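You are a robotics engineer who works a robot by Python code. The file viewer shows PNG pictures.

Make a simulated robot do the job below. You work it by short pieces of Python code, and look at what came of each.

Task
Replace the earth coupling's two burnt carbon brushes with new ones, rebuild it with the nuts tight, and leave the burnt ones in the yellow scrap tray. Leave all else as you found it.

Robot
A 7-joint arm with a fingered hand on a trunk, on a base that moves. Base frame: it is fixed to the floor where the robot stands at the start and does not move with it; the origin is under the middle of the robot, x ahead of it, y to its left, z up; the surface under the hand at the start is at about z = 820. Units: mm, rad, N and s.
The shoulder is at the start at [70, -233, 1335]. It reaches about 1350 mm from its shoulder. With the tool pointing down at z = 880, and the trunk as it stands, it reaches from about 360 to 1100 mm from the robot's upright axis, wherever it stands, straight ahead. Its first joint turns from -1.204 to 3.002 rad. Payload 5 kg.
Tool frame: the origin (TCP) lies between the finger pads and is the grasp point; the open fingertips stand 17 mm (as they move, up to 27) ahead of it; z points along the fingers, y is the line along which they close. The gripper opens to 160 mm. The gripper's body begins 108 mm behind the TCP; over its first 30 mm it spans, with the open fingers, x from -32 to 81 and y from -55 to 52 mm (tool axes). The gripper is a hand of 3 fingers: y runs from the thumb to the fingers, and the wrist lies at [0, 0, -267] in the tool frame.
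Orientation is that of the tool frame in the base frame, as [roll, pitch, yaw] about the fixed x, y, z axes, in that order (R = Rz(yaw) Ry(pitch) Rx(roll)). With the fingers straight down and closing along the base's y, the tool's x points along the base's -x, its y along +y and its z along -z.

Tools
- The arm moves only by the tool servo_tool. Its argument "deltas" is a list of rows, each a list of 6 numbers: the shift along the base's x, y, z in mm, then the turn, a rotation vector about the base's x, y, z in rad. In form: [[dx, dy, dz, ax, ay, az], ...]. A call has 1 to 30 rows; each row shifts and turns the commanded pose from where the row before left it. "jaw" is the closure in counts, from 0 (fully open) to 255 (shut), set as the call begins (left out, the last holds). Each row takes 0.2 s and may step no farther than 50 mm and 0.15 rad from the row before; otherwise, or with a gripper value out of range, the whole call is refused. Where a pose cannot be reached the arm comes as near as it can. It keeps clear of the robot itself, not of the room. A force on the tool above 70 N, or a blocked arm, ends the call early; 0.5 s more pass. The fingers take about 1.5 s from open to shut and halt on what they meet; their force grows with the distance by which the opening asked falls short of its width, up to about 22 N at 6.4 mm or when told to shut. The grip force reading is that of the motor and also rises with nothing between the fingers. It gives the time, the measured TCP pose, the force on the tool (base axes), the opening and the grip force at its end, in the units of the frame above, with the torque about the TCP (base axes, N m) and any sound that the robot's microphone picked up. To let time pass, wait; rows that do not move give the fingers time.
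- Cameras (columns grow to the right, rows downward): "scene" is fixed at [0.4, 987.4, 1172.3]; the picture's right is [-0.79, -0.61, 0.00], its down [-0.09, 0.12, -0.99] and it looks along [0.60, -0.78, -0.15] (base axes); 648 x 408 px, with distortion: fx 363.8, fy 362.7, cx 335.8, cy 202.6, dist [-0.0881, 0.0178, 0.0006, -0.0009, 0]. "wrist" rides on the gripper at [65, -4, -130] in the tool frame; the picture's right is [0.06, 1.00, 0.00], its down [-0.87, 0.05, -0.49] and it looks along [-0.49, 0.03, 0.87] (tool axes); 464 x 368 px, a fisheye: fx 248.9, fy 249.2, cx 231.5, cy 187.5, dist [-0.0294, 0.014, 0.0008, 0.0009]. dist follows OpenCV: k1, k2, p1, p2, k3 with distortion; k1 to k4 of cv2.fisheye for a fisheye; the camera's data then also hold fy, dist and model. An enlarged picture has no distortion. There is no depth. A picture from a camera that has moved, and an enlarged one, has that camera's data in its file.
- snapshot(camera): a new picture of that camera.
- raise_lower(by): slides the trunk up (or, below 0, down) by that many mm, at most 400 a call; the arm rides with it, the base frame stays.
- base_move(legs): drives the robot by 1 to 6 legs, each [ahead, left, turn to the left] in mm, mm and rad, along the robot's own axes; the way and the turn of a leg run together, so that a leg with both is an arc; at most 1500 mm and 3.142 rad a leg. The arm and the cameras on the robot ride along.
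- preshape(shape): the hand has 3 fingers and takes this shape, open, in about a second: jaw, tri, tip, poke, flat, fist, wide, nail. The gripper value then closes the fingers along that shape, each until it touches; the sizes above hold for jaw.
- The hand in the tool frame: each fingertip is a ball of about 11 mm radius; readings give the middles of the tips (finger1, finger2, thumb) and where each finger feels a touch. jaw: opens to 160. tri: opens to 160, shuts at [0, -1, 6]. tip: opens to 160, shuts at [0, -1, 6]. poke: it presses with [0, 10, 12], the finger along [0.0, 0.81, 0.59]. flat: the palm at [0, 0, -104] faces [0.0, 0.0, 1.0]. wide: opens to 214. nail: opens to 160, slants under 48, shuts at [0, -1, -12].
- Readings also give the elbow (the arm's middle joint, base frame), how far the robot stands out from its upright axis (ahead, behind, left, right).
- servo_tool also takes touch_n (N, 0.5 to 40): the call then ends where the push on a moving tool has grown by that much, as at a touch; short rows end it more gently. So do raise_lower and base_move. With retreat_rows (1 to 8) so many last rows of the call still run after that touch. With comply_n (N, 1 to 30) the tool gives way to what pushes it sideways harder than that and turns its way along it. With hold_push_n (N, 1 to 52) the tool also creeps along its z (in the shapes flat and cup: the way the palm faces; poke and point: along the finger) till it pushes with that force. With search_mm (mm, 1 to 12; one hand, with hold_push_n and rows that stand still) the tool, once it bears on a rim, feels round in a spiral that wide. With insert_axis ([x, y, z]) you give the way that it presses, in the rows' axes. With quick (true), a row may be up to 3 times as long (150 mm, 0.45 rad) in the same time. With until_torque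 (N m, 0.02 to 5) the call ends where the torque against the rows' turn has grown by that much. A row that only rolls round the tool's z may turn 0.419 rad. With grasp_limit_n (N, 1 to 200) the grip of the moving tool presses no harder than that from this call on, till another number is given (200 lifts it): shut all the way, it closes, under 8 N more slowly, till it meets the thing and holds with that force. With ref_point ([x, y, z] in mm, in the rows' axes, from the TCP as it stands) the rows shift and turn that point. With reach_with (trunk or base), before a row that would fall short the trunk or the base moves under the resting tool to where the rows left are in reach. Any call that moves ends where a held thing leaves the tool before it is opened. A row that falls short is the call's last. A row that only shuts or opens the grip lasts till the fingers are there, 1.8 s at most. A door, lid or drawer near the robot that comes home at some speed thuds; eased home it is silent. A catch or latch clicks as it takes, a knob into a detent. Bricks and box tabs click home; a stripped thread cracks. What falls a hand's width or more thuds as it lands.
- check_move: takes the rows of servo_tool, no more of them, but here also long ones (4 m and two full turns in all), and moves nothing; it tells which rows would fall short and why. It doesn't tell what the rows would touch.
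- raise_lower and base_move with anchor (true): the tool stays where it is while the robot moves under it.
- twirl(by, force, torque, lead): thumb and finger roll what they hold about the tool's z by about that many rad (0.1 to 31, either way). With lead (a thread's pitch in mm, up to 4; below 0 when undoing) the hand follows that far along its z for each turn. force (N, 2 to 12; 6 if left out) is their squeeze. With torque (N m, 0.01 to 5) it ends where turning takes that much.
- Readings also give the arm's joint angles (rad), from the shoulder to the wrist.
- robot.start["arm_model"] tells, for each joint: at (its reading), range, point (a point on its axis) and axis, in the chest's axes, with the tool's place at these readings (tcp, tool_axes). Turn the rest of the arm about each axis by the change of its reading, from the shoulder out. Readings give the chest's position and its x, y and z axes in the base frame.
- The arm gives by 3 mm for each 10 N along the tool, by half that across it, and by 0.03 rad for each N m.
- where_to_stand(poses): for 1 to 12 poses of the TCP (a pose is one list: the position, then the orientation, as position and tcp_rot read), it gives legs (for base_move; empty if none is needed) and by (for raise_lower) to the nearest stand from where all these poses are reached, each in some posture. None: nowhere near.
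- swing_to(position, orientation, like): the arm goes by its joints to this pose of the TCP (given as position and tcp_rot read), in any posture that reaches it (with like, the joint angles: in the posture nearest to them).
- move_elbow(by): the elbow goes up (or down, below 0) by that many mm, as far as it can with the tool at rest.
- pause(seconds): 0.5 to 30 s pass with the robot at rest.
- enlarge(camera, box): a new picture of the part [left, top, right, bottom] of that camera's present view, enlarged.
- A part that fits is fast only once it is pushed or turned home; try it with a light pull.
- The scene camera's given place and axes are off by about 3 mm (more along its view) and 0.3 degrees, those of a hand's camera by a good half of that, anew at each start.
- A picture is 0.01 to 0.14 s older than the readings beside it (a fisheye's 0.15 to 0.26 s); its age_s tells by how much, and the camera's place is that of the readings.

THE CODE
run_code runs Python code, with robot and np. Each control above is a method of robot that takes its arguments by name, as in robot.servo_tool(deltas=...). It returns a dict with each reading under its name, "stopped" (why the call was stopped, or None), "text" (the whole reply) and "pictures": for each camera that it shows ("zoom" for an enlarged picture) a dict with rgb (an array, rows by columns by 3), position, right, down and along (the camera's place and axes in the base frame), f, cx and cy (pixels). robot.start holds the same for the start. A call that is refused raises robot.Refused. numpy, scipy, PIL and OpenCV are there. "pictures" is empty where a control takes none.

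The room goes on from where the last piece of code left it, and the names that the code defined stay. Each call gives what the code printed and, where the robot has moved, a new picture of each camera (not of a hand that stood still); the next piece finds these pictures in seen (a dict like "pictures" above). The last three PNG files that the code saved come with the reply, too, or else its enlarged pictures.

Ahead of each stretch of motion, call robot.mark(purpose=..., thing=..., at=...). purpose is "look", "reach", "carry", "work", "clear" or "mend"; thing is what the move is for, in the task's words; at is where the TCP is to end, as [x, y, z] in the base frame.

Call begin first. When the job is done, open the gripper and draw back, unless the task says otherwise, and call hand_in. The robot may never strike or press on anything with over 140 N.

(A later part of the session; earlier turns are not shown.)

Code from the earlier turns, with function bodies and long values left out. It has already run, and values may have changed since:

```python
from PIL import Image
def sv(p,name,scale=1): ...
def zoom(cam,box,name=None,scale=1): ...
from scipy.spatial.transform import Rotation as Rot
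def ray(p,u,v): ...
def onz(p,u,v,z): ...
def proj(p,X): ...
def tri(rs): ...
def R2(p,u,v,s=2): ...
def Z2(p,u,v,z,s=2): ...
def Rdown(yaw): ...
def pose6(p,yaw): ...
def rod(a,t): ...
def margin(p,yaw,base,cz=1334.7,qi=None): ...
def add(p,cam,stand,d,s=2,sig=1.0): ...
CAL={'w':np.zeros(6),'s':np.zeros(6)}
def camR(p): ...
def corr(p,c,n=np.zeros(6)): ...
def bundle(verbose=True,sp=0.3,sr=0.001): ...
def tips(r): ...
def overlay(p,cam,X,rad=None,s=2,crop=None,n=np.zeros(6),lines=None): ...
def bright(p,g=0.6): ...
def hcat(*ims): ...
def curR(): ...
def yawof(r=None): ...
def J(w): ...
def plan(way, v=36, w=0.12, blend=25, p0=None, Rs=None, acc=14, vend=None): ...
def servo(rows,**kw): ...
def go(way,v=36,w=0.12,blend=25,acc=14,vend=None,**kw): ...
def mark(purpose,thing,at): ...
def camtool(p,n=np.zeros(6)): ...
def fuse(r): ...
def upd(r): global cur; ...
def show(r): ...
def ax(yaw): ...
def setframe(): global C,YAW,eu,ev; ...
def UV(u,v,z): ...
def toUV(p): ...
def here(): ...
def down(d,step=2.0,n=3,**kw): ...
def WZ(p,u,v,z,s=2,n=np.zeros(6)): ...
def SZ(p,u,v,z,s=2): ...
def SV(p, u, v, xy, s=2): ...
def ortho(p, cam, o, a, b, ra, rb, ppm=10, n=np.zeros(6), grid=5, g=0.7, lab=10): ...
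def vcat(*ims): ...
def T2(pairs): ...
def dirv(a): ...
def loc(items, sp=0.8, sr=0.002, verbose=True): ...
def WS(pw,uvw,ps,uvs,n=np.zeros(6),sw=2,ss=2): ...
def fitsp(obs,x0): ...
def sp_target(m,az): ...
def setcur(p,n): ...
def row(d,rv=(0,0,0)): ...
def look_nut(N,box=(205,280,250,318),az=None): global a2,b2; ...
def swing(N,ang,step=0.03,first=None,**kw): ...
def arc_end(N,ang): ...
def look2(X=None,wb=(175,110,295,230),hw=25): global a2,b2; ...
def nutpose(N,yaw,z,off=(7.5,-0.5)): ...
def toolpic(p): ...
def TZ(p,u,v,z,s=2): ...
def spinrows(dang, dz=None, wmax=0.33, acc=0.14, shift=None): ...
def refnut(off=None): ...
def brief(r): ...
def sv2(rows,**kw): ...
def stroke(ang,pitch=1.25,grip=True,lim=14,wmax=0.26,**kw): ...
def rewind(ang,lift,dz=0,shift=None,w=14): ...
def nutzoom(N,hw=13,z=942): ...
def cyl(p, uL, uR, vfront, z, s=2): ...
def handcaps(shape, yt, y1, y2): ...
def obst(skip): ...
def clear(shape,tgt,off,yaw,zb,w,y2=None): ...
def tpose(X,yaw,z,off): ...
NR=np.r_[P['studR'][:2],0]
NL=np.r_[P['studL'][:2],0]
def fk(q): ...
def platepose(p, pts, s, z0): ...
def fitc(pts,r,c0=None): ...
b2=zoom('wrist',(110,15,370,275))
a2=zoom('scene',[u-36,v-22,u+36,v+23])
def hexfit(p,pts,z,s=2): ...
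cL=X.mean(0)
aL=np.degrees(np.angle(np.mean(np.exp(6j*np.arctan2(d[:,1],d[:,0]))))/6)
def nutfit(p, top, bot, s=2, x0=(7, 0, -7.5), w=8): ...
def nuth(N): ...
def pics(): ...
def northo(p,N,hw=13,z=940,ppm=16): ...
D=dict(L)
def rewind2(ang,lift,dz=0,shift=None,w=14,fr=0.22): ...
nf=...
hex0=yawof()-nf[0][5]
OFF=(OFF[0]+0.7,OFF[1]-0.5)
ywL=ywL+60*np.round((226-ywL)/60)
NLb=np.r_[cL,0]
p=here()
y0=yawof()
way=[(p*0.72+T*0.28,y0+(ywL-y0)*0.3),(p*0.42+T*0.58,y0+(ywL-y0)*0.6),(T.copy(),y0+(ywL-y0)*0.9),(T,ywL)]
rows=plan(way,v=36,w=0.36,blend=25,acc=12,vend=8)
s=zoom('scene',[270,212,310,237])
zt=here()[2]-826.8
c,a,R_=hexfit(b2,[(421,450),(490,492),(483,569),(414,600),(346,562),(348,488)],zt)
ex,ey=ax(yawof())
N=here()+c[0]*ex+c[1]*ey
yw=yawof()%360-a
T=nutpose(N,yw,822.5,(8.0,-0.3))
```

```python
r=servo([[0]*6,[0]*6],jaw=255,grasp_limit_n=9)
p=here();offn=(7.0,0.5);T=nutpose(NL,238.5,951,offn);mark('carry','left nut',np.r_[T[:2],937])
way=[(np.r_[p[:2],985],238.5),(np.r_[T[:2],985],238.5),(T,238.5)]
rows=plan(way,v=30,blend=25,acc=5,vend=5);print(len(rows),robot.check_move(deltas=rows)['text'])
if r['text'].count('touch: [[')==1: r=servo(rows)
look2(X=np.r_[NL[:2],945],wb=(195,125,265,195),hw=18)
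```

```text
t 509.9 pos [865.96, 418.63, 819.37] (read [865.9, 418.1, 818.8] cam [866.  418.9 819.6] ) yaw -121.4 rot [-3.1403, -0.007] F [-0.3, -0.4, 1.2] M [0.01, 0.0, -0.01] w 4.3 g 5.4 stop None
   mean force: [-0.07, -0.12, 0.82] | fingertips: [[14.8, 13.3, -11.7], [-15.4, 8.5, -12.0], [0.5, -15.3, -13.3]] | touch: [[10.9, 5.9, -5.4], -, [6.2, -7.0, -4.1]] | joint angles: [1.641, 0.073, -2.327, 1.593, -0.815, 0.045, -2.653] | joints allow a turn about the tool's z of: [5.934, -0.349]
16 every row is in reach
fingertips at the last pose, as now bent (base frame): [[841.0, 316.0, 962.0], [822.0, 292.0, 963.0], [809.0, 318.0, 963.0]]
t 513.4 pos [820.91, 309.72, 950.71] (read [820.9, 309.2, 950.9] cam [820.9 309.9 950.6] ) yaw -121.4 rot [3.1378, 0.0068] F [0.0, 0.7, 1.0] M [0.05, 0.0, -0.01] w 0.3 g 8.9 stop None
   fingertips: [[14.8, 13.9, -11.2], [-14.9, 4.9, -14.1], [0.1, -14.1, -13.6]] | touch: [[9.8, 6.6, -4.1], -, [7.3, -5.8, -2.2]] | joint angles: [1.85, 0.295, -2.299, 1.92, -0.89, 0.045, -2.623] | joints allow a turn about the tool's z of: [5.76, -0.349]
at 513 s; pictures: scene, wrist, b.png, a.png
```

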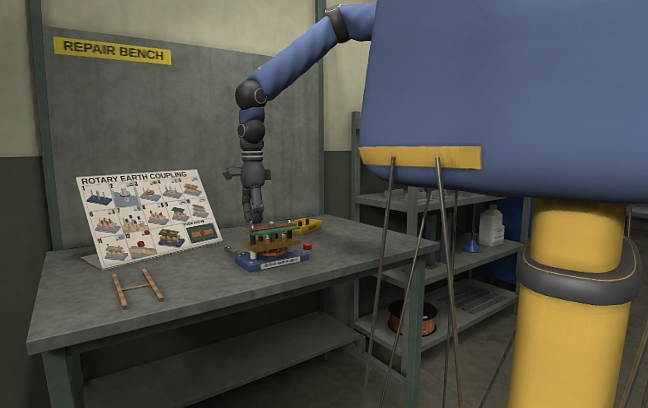

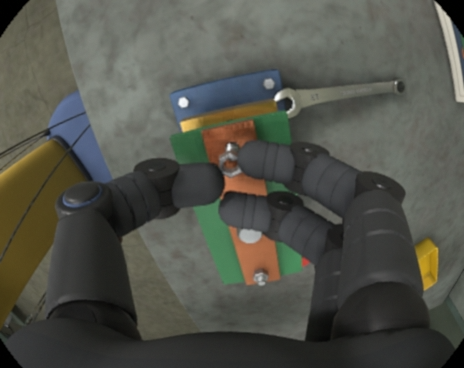

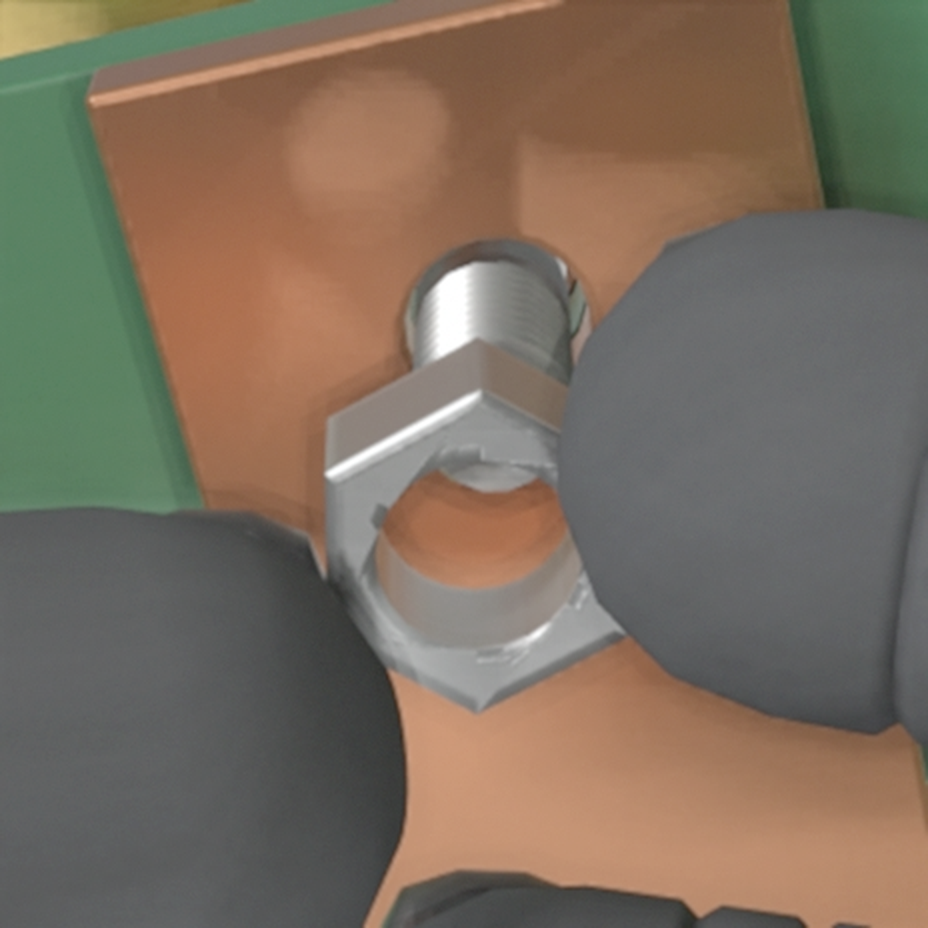

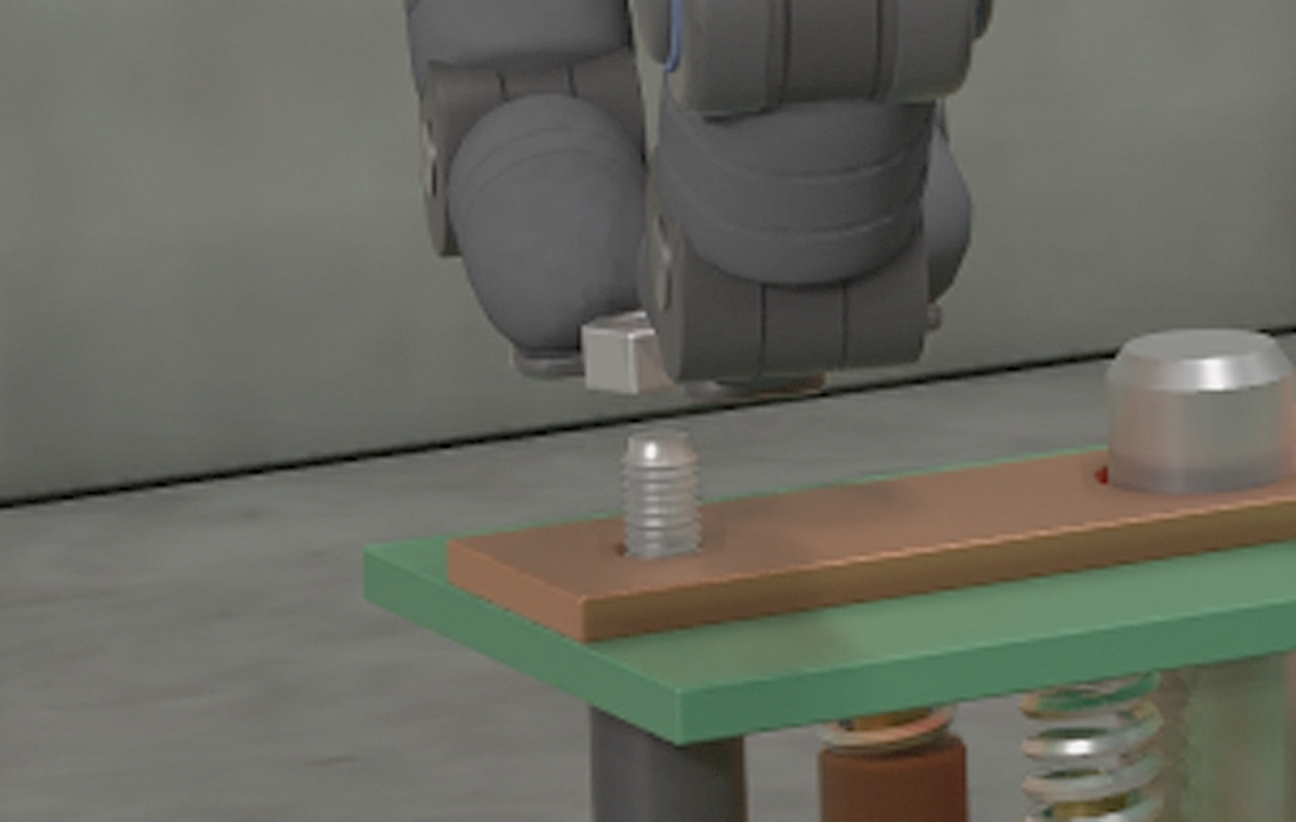

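```python
nf=nutfit(b2,{0:(481,391),5:(326,474),3:(479,712),2:(626,635),4:(331,622)},{0:(479,338),5:(328,418)});print(nf)
nf=nutfit(b2,{0:(481,391),5:(326,474),3:(479,712),2:(626,635)},{0:(479,338),5:(328,418)});print(nf)
nb=nf[0][:3]+Rot.from_rotvec(np.radians(nf[0][3:])).apply([0,0,6.5]);print('nut bottom centre',nb)
k0=SV(a2,584,385,NL);k5=SV(a2,636,392,NL);print('corners',k0,k5,'stud',SV(a2,660,432,NL),SV(a2,664,548,NL))
ex,ey=ax(yawof());o,d=ray(corr(a2,CAL['s']),330,200);sd=np.array([d[1],-d[0],0]);sd/=np.linalg.norm(sd);print('right in tool',sd@ex,sd@ey)
for k,kk in ((0,k0),(5,k5)):
    a=np.radians(60*k+nf[0][5]);print(k,'centre lateral',kk[0]-7.5*(np.cos(a)*(sd@ex)+np.sin(a)*(sd@ey)))
z0=949.6
print('stud L/R',TZ(b2,414,340,z0-934),TZ(b2,572,340,z0-934),'tip back',TZ(b2,494,492,z0-944.1))
```

```text
(array([ 7.37,  0.86, -6.2 ,  0.65, -0.15, -2.66]), array([-0. , -0.3,  0.5, -1. , -1.2, -1.7,  0.1, -0.8, -1.1,  4.6,  0.2,
       -0.2,  1.6, -0.6,  0.9,  0.1, -0. ]))
(array([ 7.75,  0.85, -7.23,  1.18, -0.17, -2.76]), array([ 0. ,  0. , -0.1,  0.1, -0.9, -0.1,  0.9, -0. , -0.4, -0.1,  0.5,
        0.2,  0.2,  0.2, -0. ]))
nut bottom centre [ 7.73  0.72 -0.73]
corners [ -7.53 949.82] [ -2.3  948.82] stud [ -0.01 944.46] [ -0.01 932.11]
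right in tool -0.9910440224579561 -0.13353555912323337
0 centre lateral -0.1536702651895494
5 centre lateral 0.20963199023739376
stud L/R [ 8.68 -2.4  15.6 ] [ 9.14  5.28 15.6 ] tip back [5.28 1.68 5.5 ]
at 513 s; pictures: none, as the robot has not moved
```

```python
d=0.1*ex+0.8*ey
r=servo([row(d+[0,0,-1.5]),row([0,0,-1.6])]+[row([0,0,-1.3])]*6+[row([0,0,-0.8])]*4,touch_n=3.2)
look2(X=np.r_[NL[:2],945],wb=(195,125,265,195),hw=18)
northo(a2,NL).save('c.png')
```

```text
t 516.5 pos [822.43, 309.62, 938.13] (read [823.3, 308.7, 937.4] cam [822.1 310.  938.4] ) yaw -121.4 rot [3.139, 0.006] F [1.2, -1.5, 1.8] M [0.02, -0.01, 0.03] w 0.3 g 9.0 stop stopped in row 12: the force on the tool changed by as much as was asked; the commanded pose now lies on the row's line, as far along as the tool got
   fingertips: [[14.8, 13.9, -11.2], [-14.9, 4.9, -14.1], [0.1, -14.1, -13.6]] | touch: [[9.5, 6.8, -2.5], -, [6.9, -6.4, -2.4]] | joint angles: [1.84, 0.286, -2.314, 1.911, -0.874, 0.038, -2.625] | joints allow a turn about the tool's z of: [5.76, -0.349] | stopped in row 12: the force on the tool changed by as much as was asked; the commanded pose now lies on the row's line, as far along as the tool got
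at 516 s; pictures: scene, wrist, b.png, a.png, c.png
```

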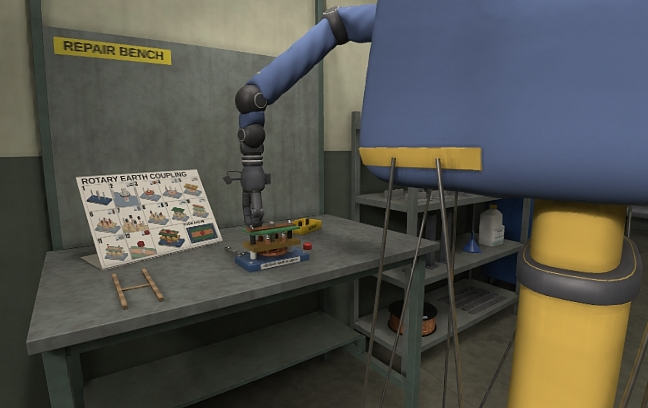

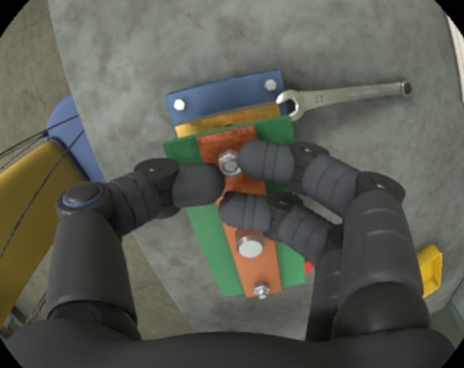

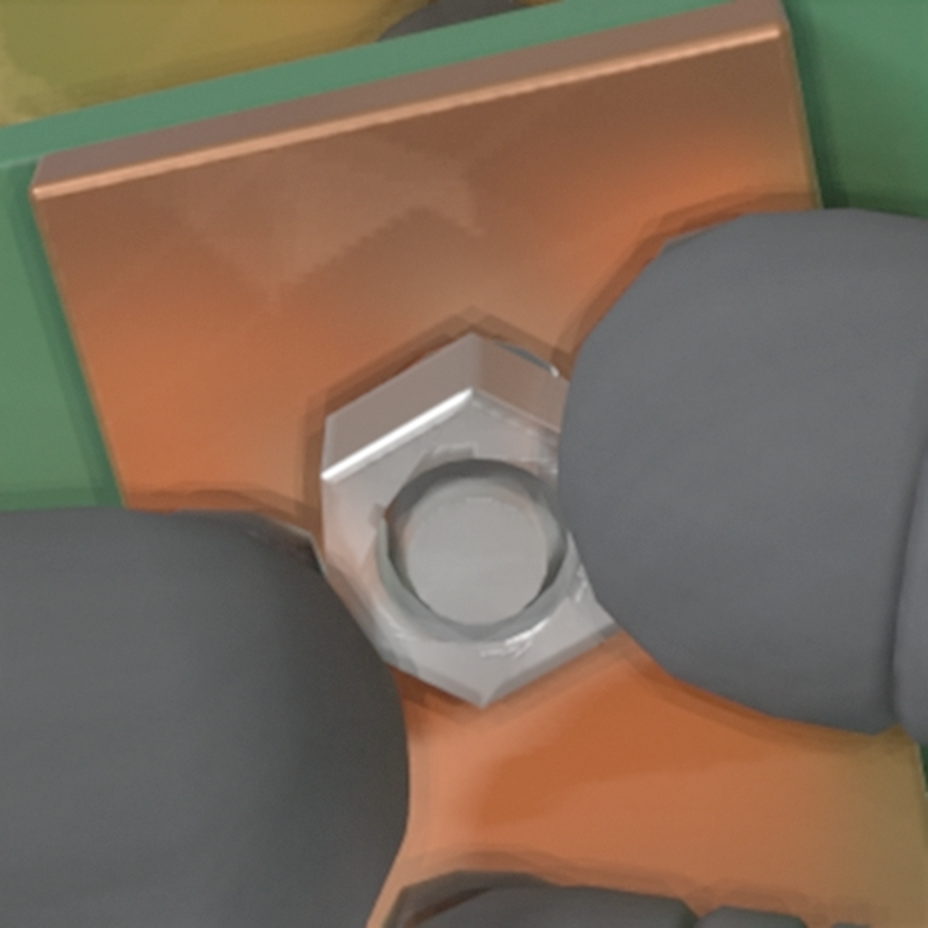

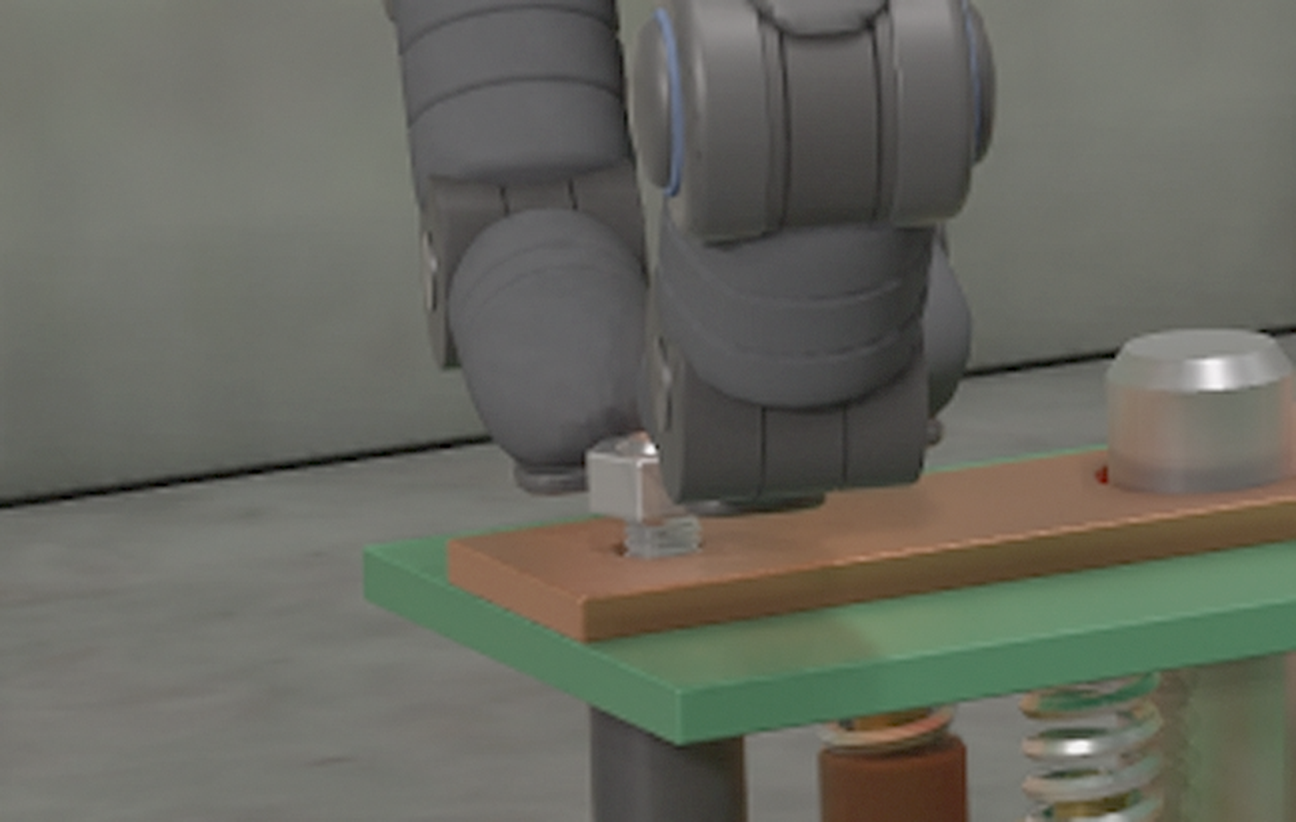

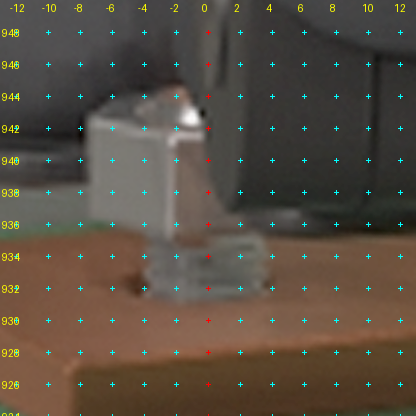

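```python
OFF=(7.8,0.45);ex,ey=ax(yawof())
mark('work','left nut',nutpose(NL,-75.6,936,OFF))
rows=spinrows(np.radians(-314),lambda f:-0.6*f,wmax=0.26,acc=0.1)
rows[0][:3]=(np.array(rows[0][:3])+0.25*ey).tolist()
print(robot.check_move(deltas=rows)['text'].split('\n')[0])
r=sv2(rows,ref_point=refnut(),quick=True)
a2=zoom('scene',[233,217,269,240]);n1=northo(a2,NL);w1=zoom('wrist',(195,125,265,195))
z=here()[2];mark('work','left nut',nutpose(NL,224.4,936,OFF))
r=rewind(300,944.3-z,dz=936.0-z,w=15)
look2(X=np.r_[NL[:2],945],wb=(195,125,265,195),hw=18)
hcat(n1,Image.fromarray(bright(w1)['rgb'])).save('c.png')
```

```text
every row is in reach
t 521.5 [828.6 309.3 938. ] yaw -75.5 F [1.4, -0.5, 1.0] M [0.05, -0.03, 0.02] g 9.1 stop None | fingertips: [[15.0, 12.8, -10.4], [-14.3, 4.0, -13.7], [0.3, -13.9, -12.1]] | touch: [[9.1, 7.0, -1.2], -, [7.2, -5.3, 0.5]]
t 526.1 [821.7 312.3 935.2] yaw -135.3 F [0.3, -0.1, 0.4] M [0.0, 0.02, -0.02] g 0.0 stop None | fingertips: [[14.8, 18.6, -11.2], [-15.4, 18.5, -12.1], [0.1, -19.3, -13.7]]
at 526 s; pictures: scene, wrist, b.png, a.png, c.png
```

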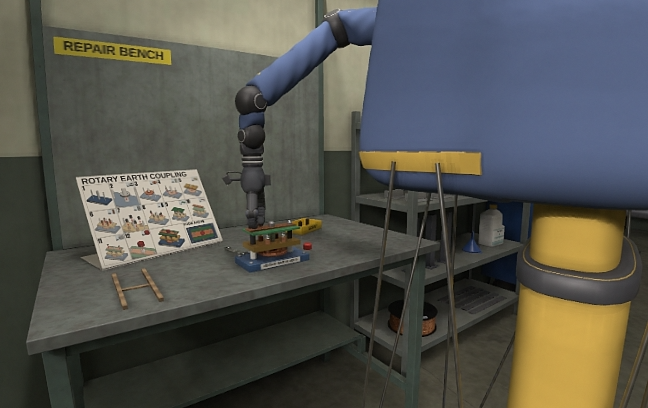

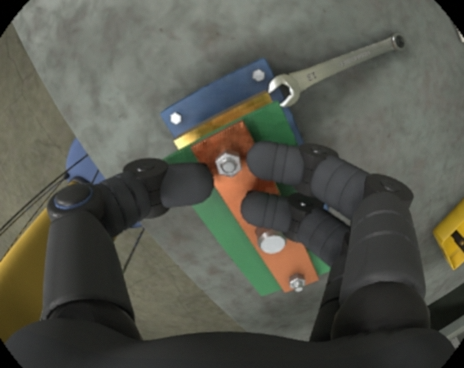

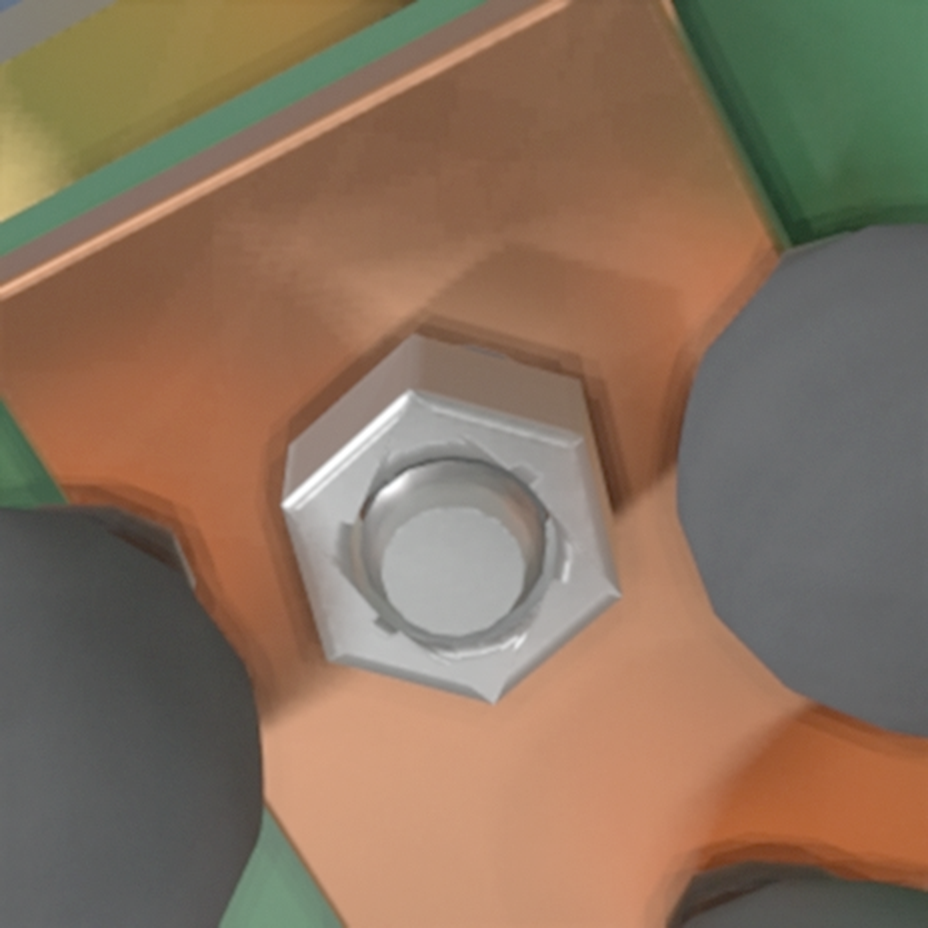

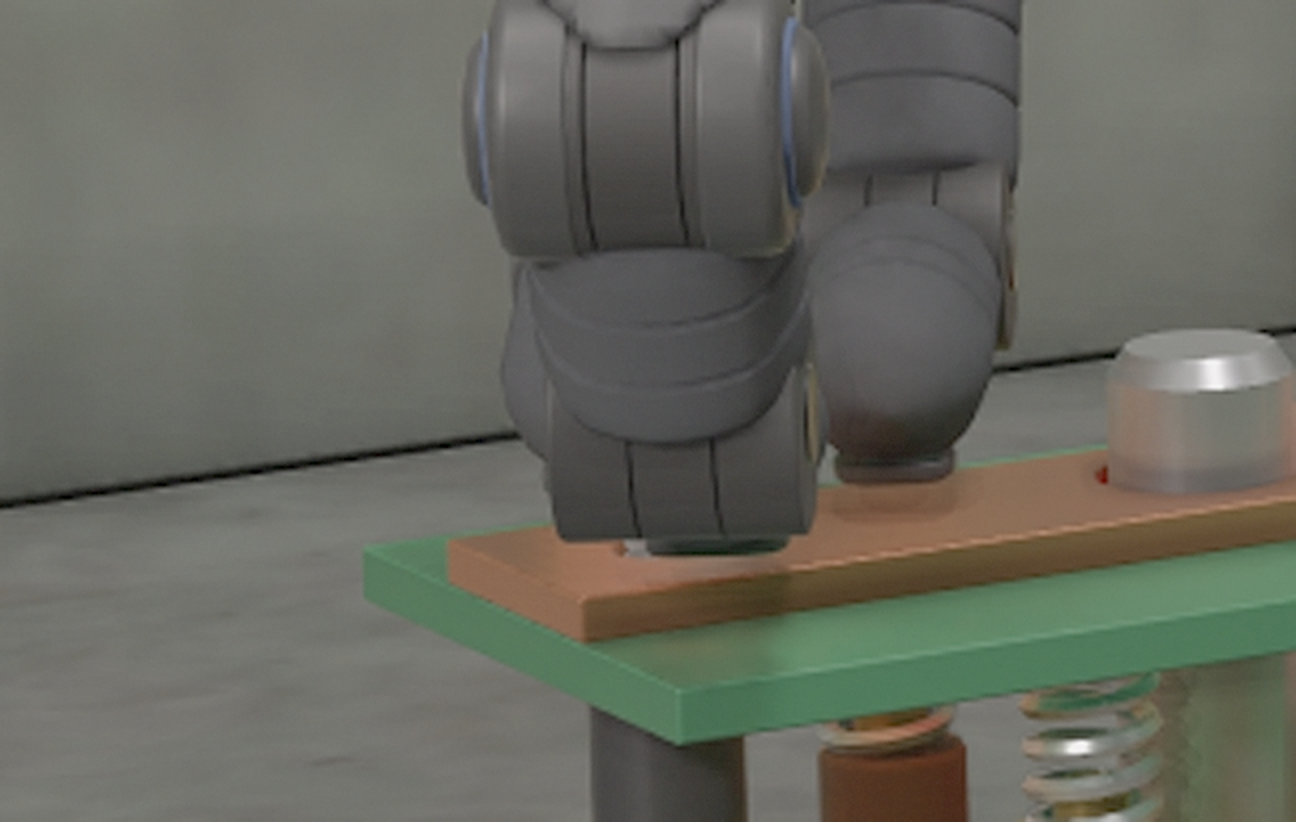

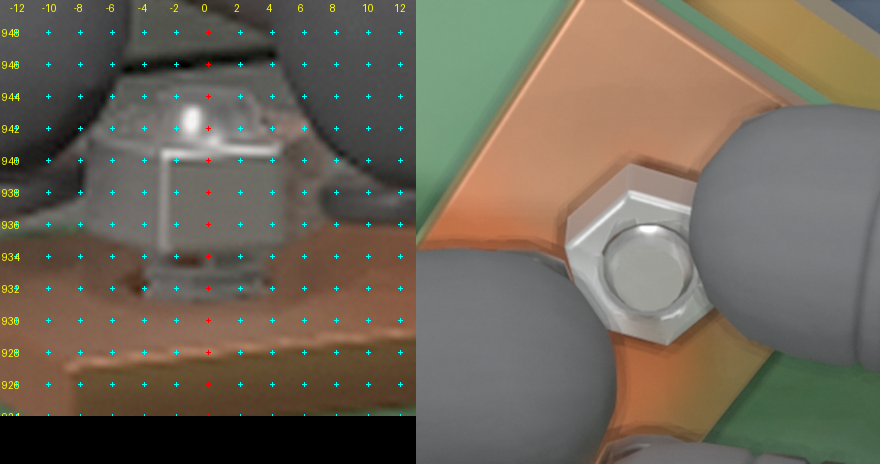

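```python
nf=nutfit(b2,{0:(410,390),1:(583,441),2:(621,594),3:(494,703),4:(328,659),5:(282,506)},{0:(415,333),1:(581,377),5:(290,444)},x0=(7.5,0,-7));print(nf[0])
OFF=(7.8,float(nf[0][1]));ims=[]
for k in range(3):
    mark('work','left nut',nutpose(NL,-75.6,934.5-k,OFF))
    r=stroke(-300,lim=12,until_torque=0.25)
    a2=zoom('scene',[233,217,269,240]);ims.append(northo(a2,NL))
    if r['stopped'] or k==2: break
    r=rewind(300,9.8+k,dz=0.1,w=15)
hcat(*ims).save('c.png')
look2(X=np.r_[NL[:2],945],wb=(195,125,265,195),hw=18)
```

```text
[  8.39  -0.28  -8.27  -0.51   1.81 -17.03]
t 531.5 [827.8 308.3 934.5] yaw -75.8 F [-2.4, -1.5, 3.6] M [0.04, 0.03, 0.02] g 12.1 stop None | fingertips: [[15.1, 13.3, -11.3], [-15.0, 4.8, -14.8], [0.4, -14.3, -13.4]] | touch: [[9.1, 6.4, -1.9], -, [6.2, -6.5, -1.9]]
t 536.2 [820.7 312.9 932.9] yaw -135.4 F [0.1, 0.5, -0.2] M [-0.05, 0.0, -0.01] g 0.1 stop None | fingertips: [[14.7, 17.4, -12.1], [-14.8, 17.9, -12.8], [-0.6, -20.1, -12.6]]
t 541.7 [826.8 310.8 931. ] yaw -75.6 F [-5.8, 2.7, -0.7] M [-0.01, 0.0, 0.06] g 11.7 stop None | fingertips: [[14.6, 10.0, -12.4], [-15.4, 3.9, -13.6], [-0.2, -11.5, -14.1]] | touch: [[9.2, 4.0, -2.7], -, [4.9, -3.9, -3.8]]
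t 546.9 [821.  311.4 932.6] yaw -135.5 F [0.1, 0.5, 0.7] M [0.0, 0.0, -0.03] g 0.1 stop None | fingertips: [[15.1, 17.5, -12.7], [-14.7, 17.6, -12.1], [0.3, -19.6, -12.4]]
t 552.4 [832.4 306.6 930.4] yaw -75.8 F [6.9, -7.1, 2.0] M [-0.05, 0.11, -0.04] g 4.6 stop None | fingertips: [[15.0, 10.0, -11.7], [-14.6, 5.1, -12.6], [0.4, -8.7, -13.7]] | touch: [[13.1, 5.4, -9.0], -, [7.4, -2.1, -3.9]]
at 554 s; pictures: scene, wrist, c.png, b.png, a.png
```

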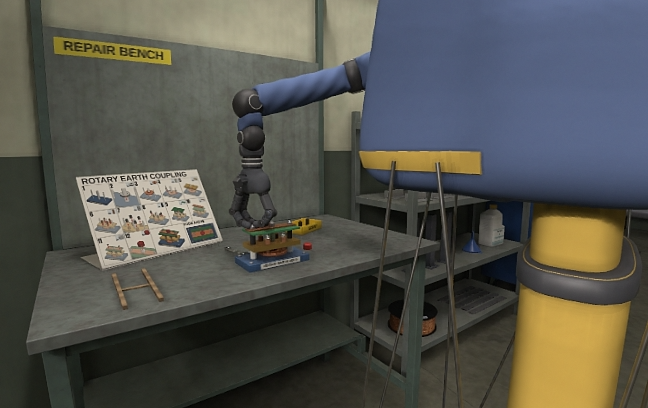

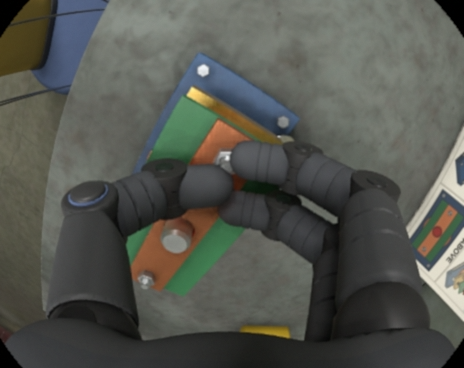

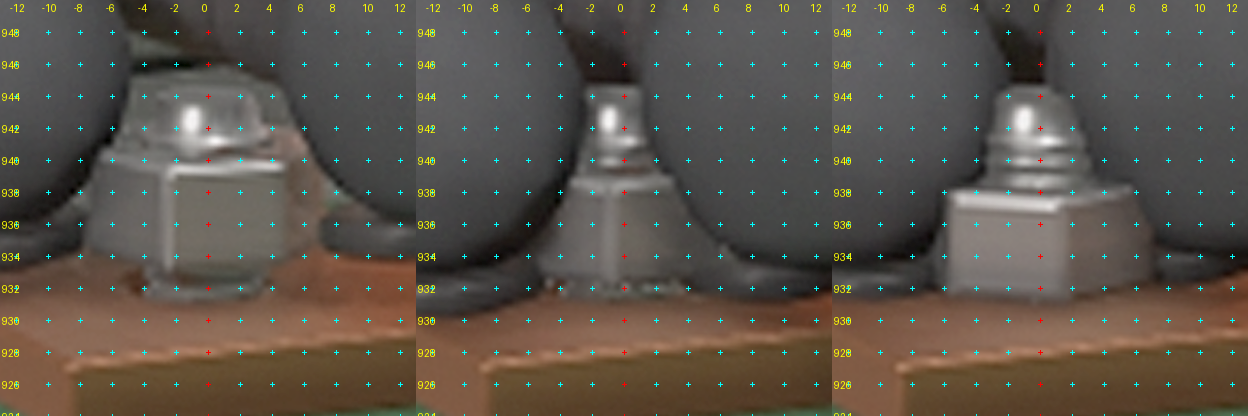

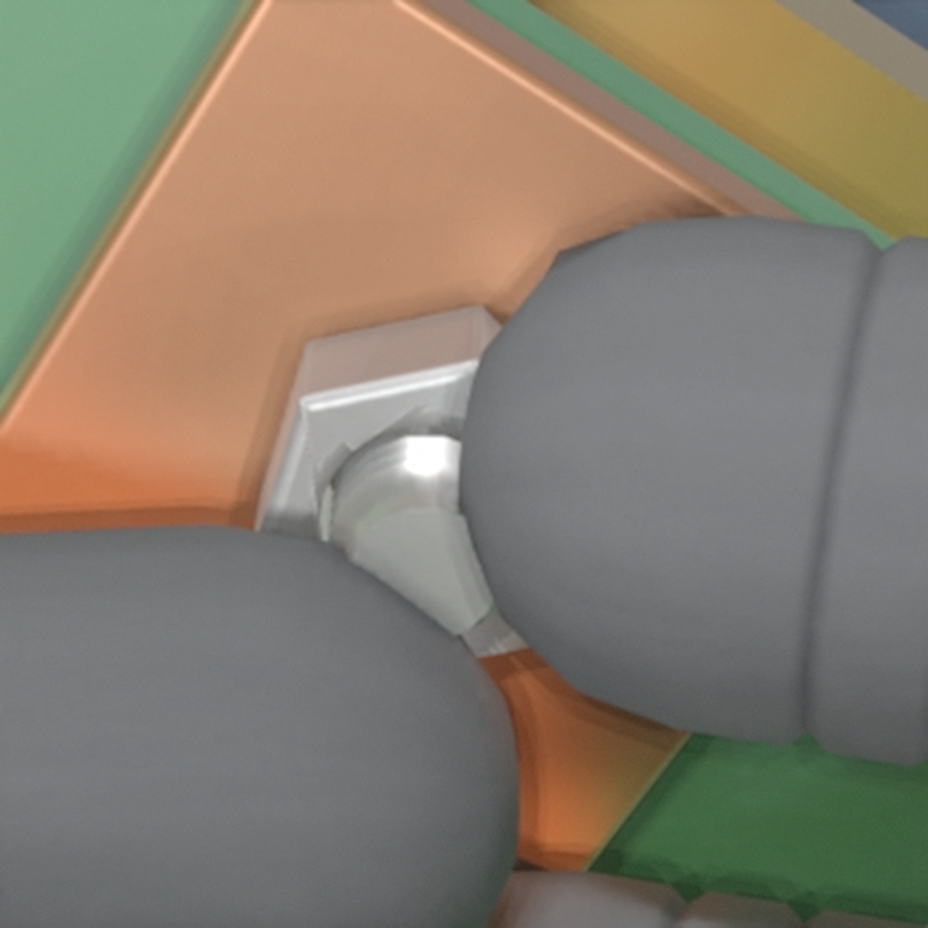

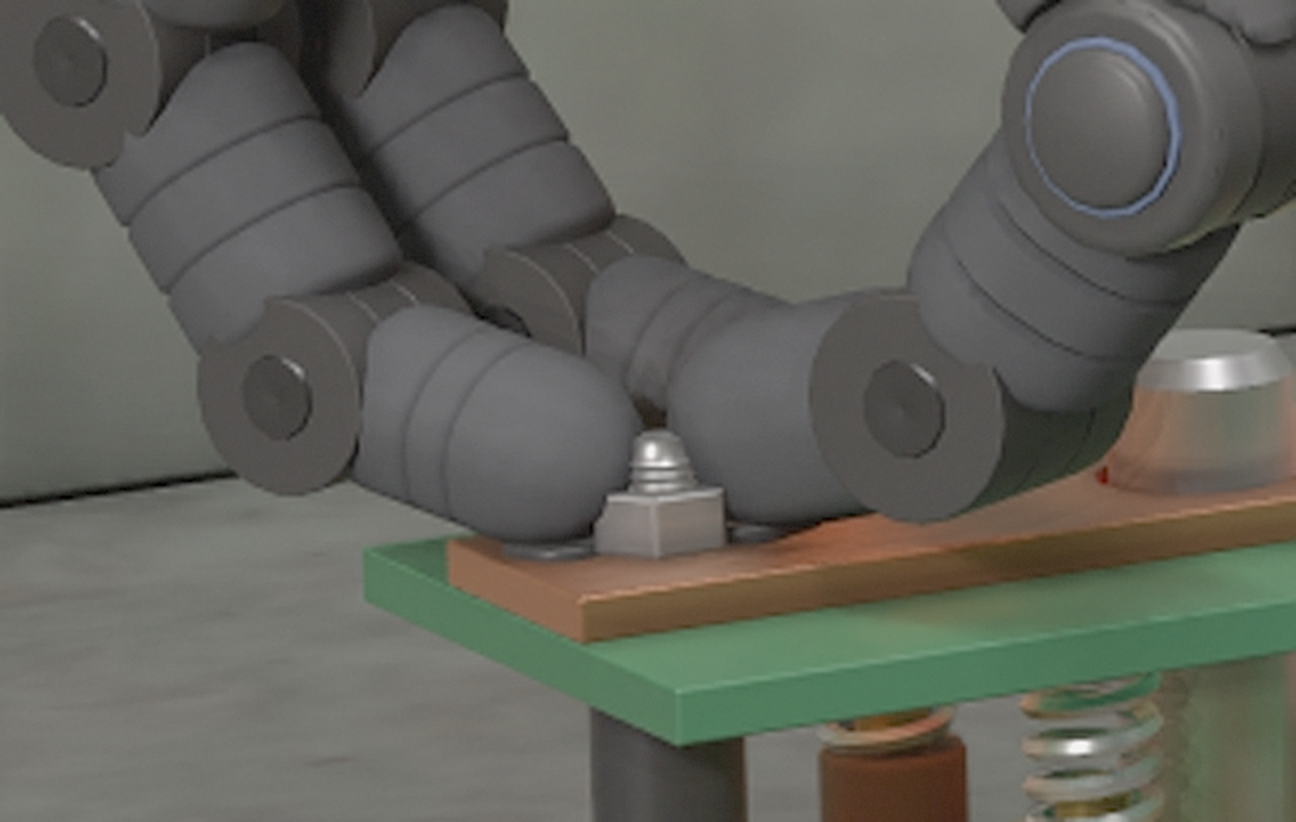

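```python
mark('work','left nut',nutpose(NL,224.4,933.3,OFF))
r=rewind(300,13.5,dz=3.0,w=15)
look2(X=np.r_[NL[:2],945],wb=(195,125,265,195),hw=18)
hcat(*[northo(D[k],NL) for k in ('S0','SH2')],ims[2]).save('c.png')
```

```text
t 560.0 [821.7 310.6 932.6] yaw -135.2 F [-0.1, 0.1, -0.4] M [-0.01, -0.01, -0.03] g 0.2 stop None | fingertips: [[15.0, 17.9, -12.0], [-15.1, 18.2, -10.4], [0.4, -19.7, -13.5]]
at 560 s; pictures: scene, wrist, b.png, a.png, c.png
```

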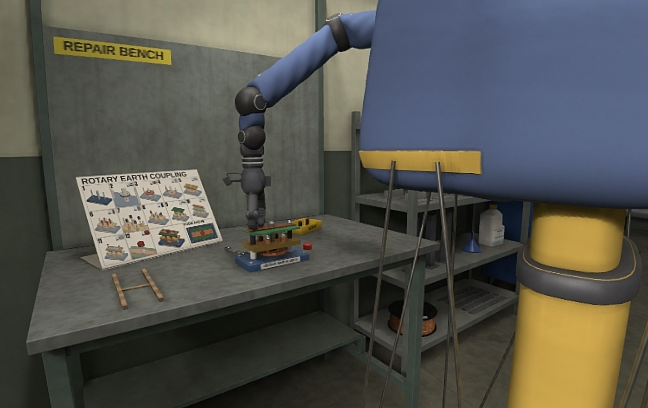

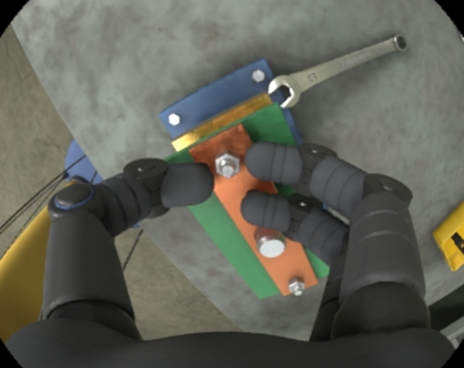

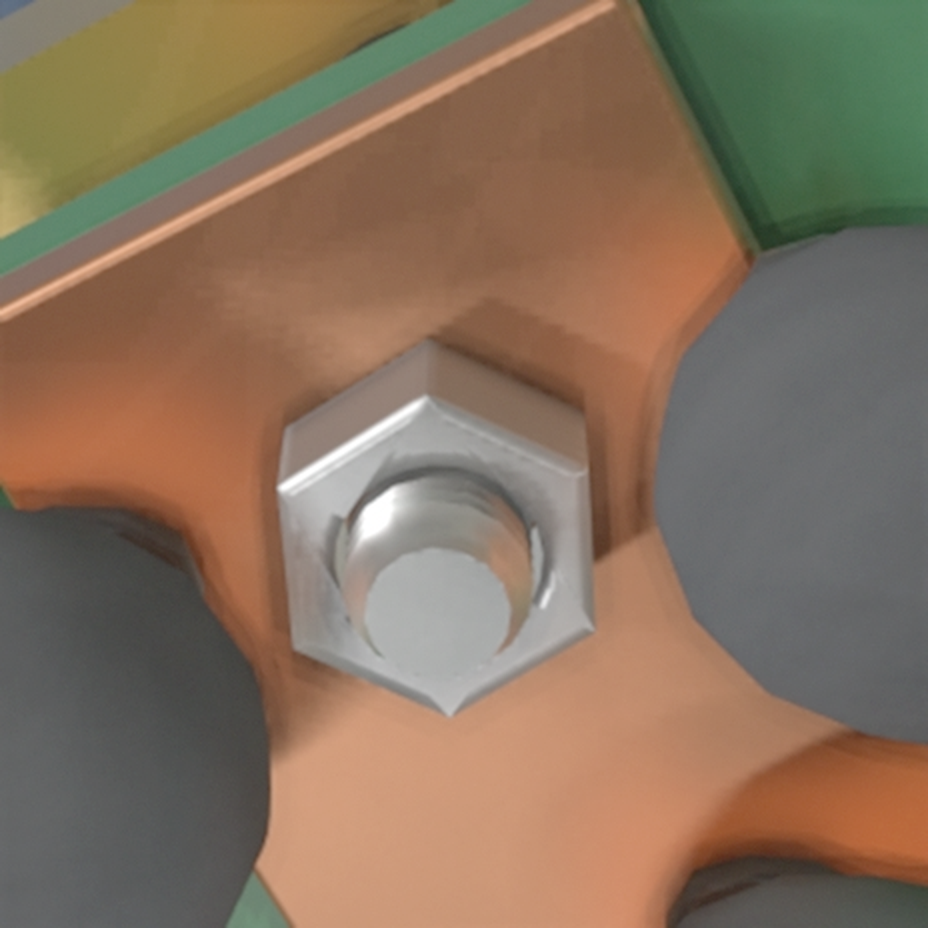

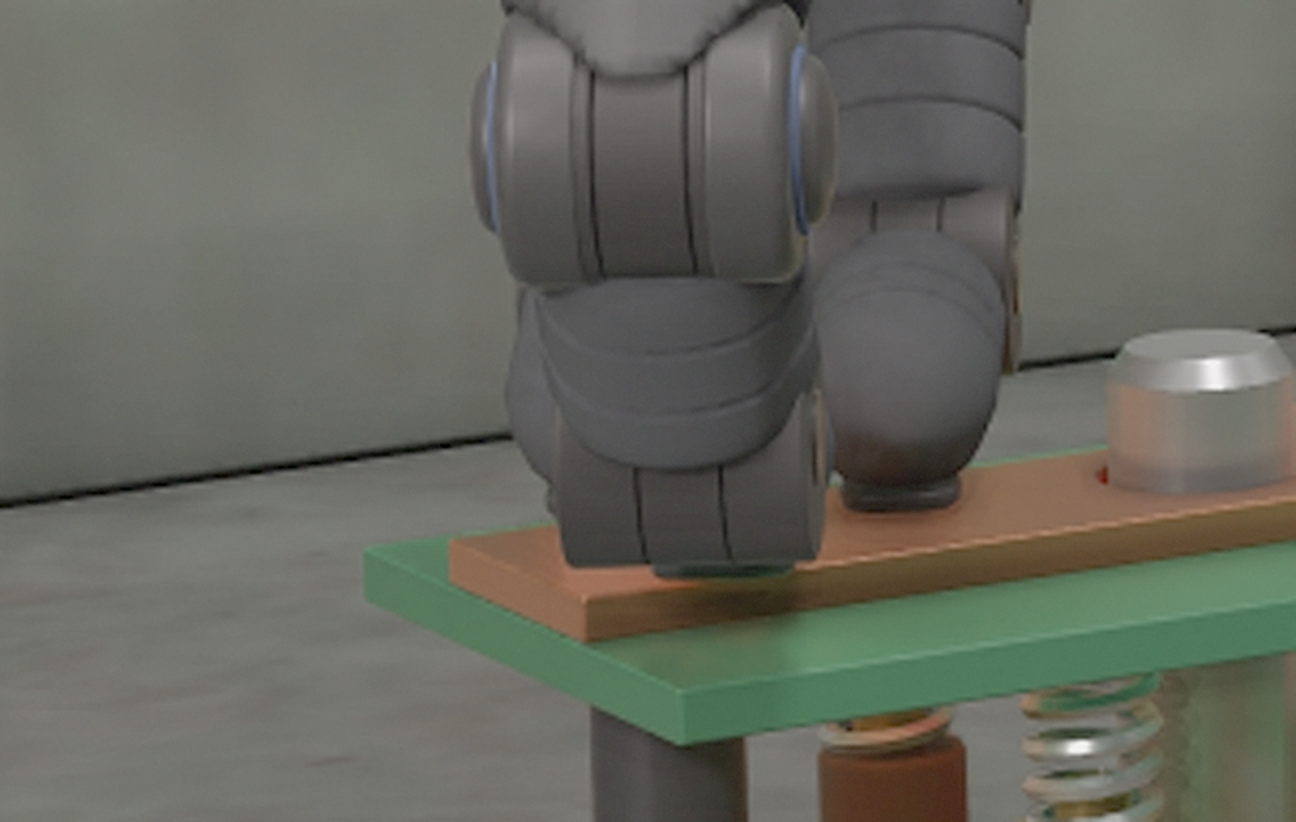

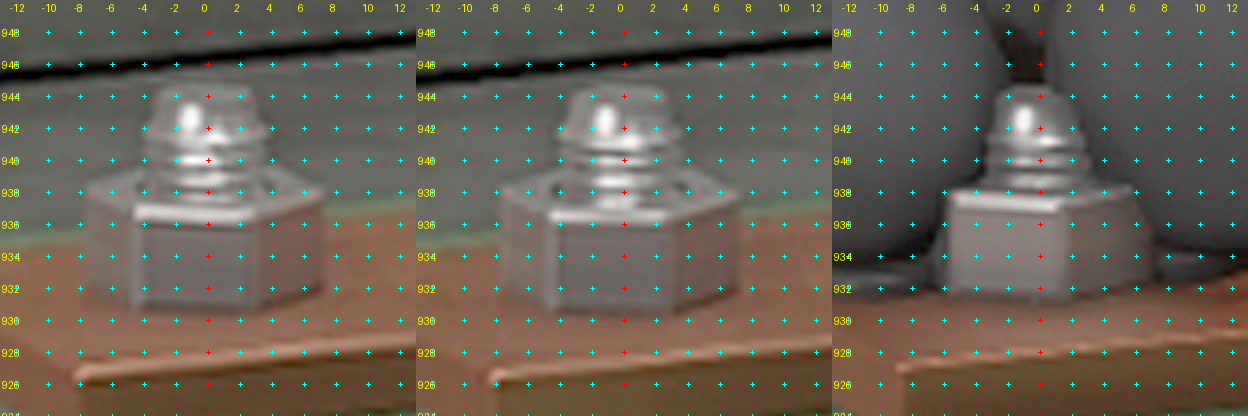

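```python
nf=nutfit(b2,{0:(428,396),1:(587,473),2:(595,629),3:(450,717),4:(294,651),5:(278,492)},{0:(431,337),1:(583,411),5:(287,428)},x0=(7.5,0,-7));print(nf[0])
ex,ey=ax(yawof());OFF=(7.7,0.2);d=(nf[0][0]-OFF[0])*ex+(nf[0][1]-OFF[1])*ey+[0,0,0.9];print(d)
def mz(r):
    v=np.array(refnut())/1000;F=np.array(r['contact_force']);return round(r['moment'][2]-(v[0]*F[1]-v[1]*F[0]),3)
mark('work','left nut',nutpose(NL,-60,932.5,OFF))
rows=[row(d),[0]*6]+spinrows(np.radians(-200),lambda f:-0.6*f,wmax=0.2,acc=0.1)
r=sv2(rows,ref_point=refnut(),jaw=255,grasp_limit_n=200,until_torque=0.3);print('about nut',mz(r))
look2(X=np.r_[NL[:2],945],wb=(195,125,265,195),hw=18)
```

```text
[ 7.95 -0.85 -8.46  0.19  1.79 -6.92]
[-0.56  0.92  0.9 ]
t 564.6 [834.3 317.4 934.3] yaw 24.6 F [3.6, -4.0, 4.6] M [-0.01, -0.01, 0.12] g 22.6 stop None | fingertips: [[14.9, 15.4, -10.0], [-15.4, 1.3, -16.0], [-0.2, -12.6, -11.4]] | touch: [[8.8, 8.1, -1.2], -, [5.9, -4.9, -1.4]]
about nut 0.081
at 565 s; pictures: scene, wrist, b.png, a.png
```

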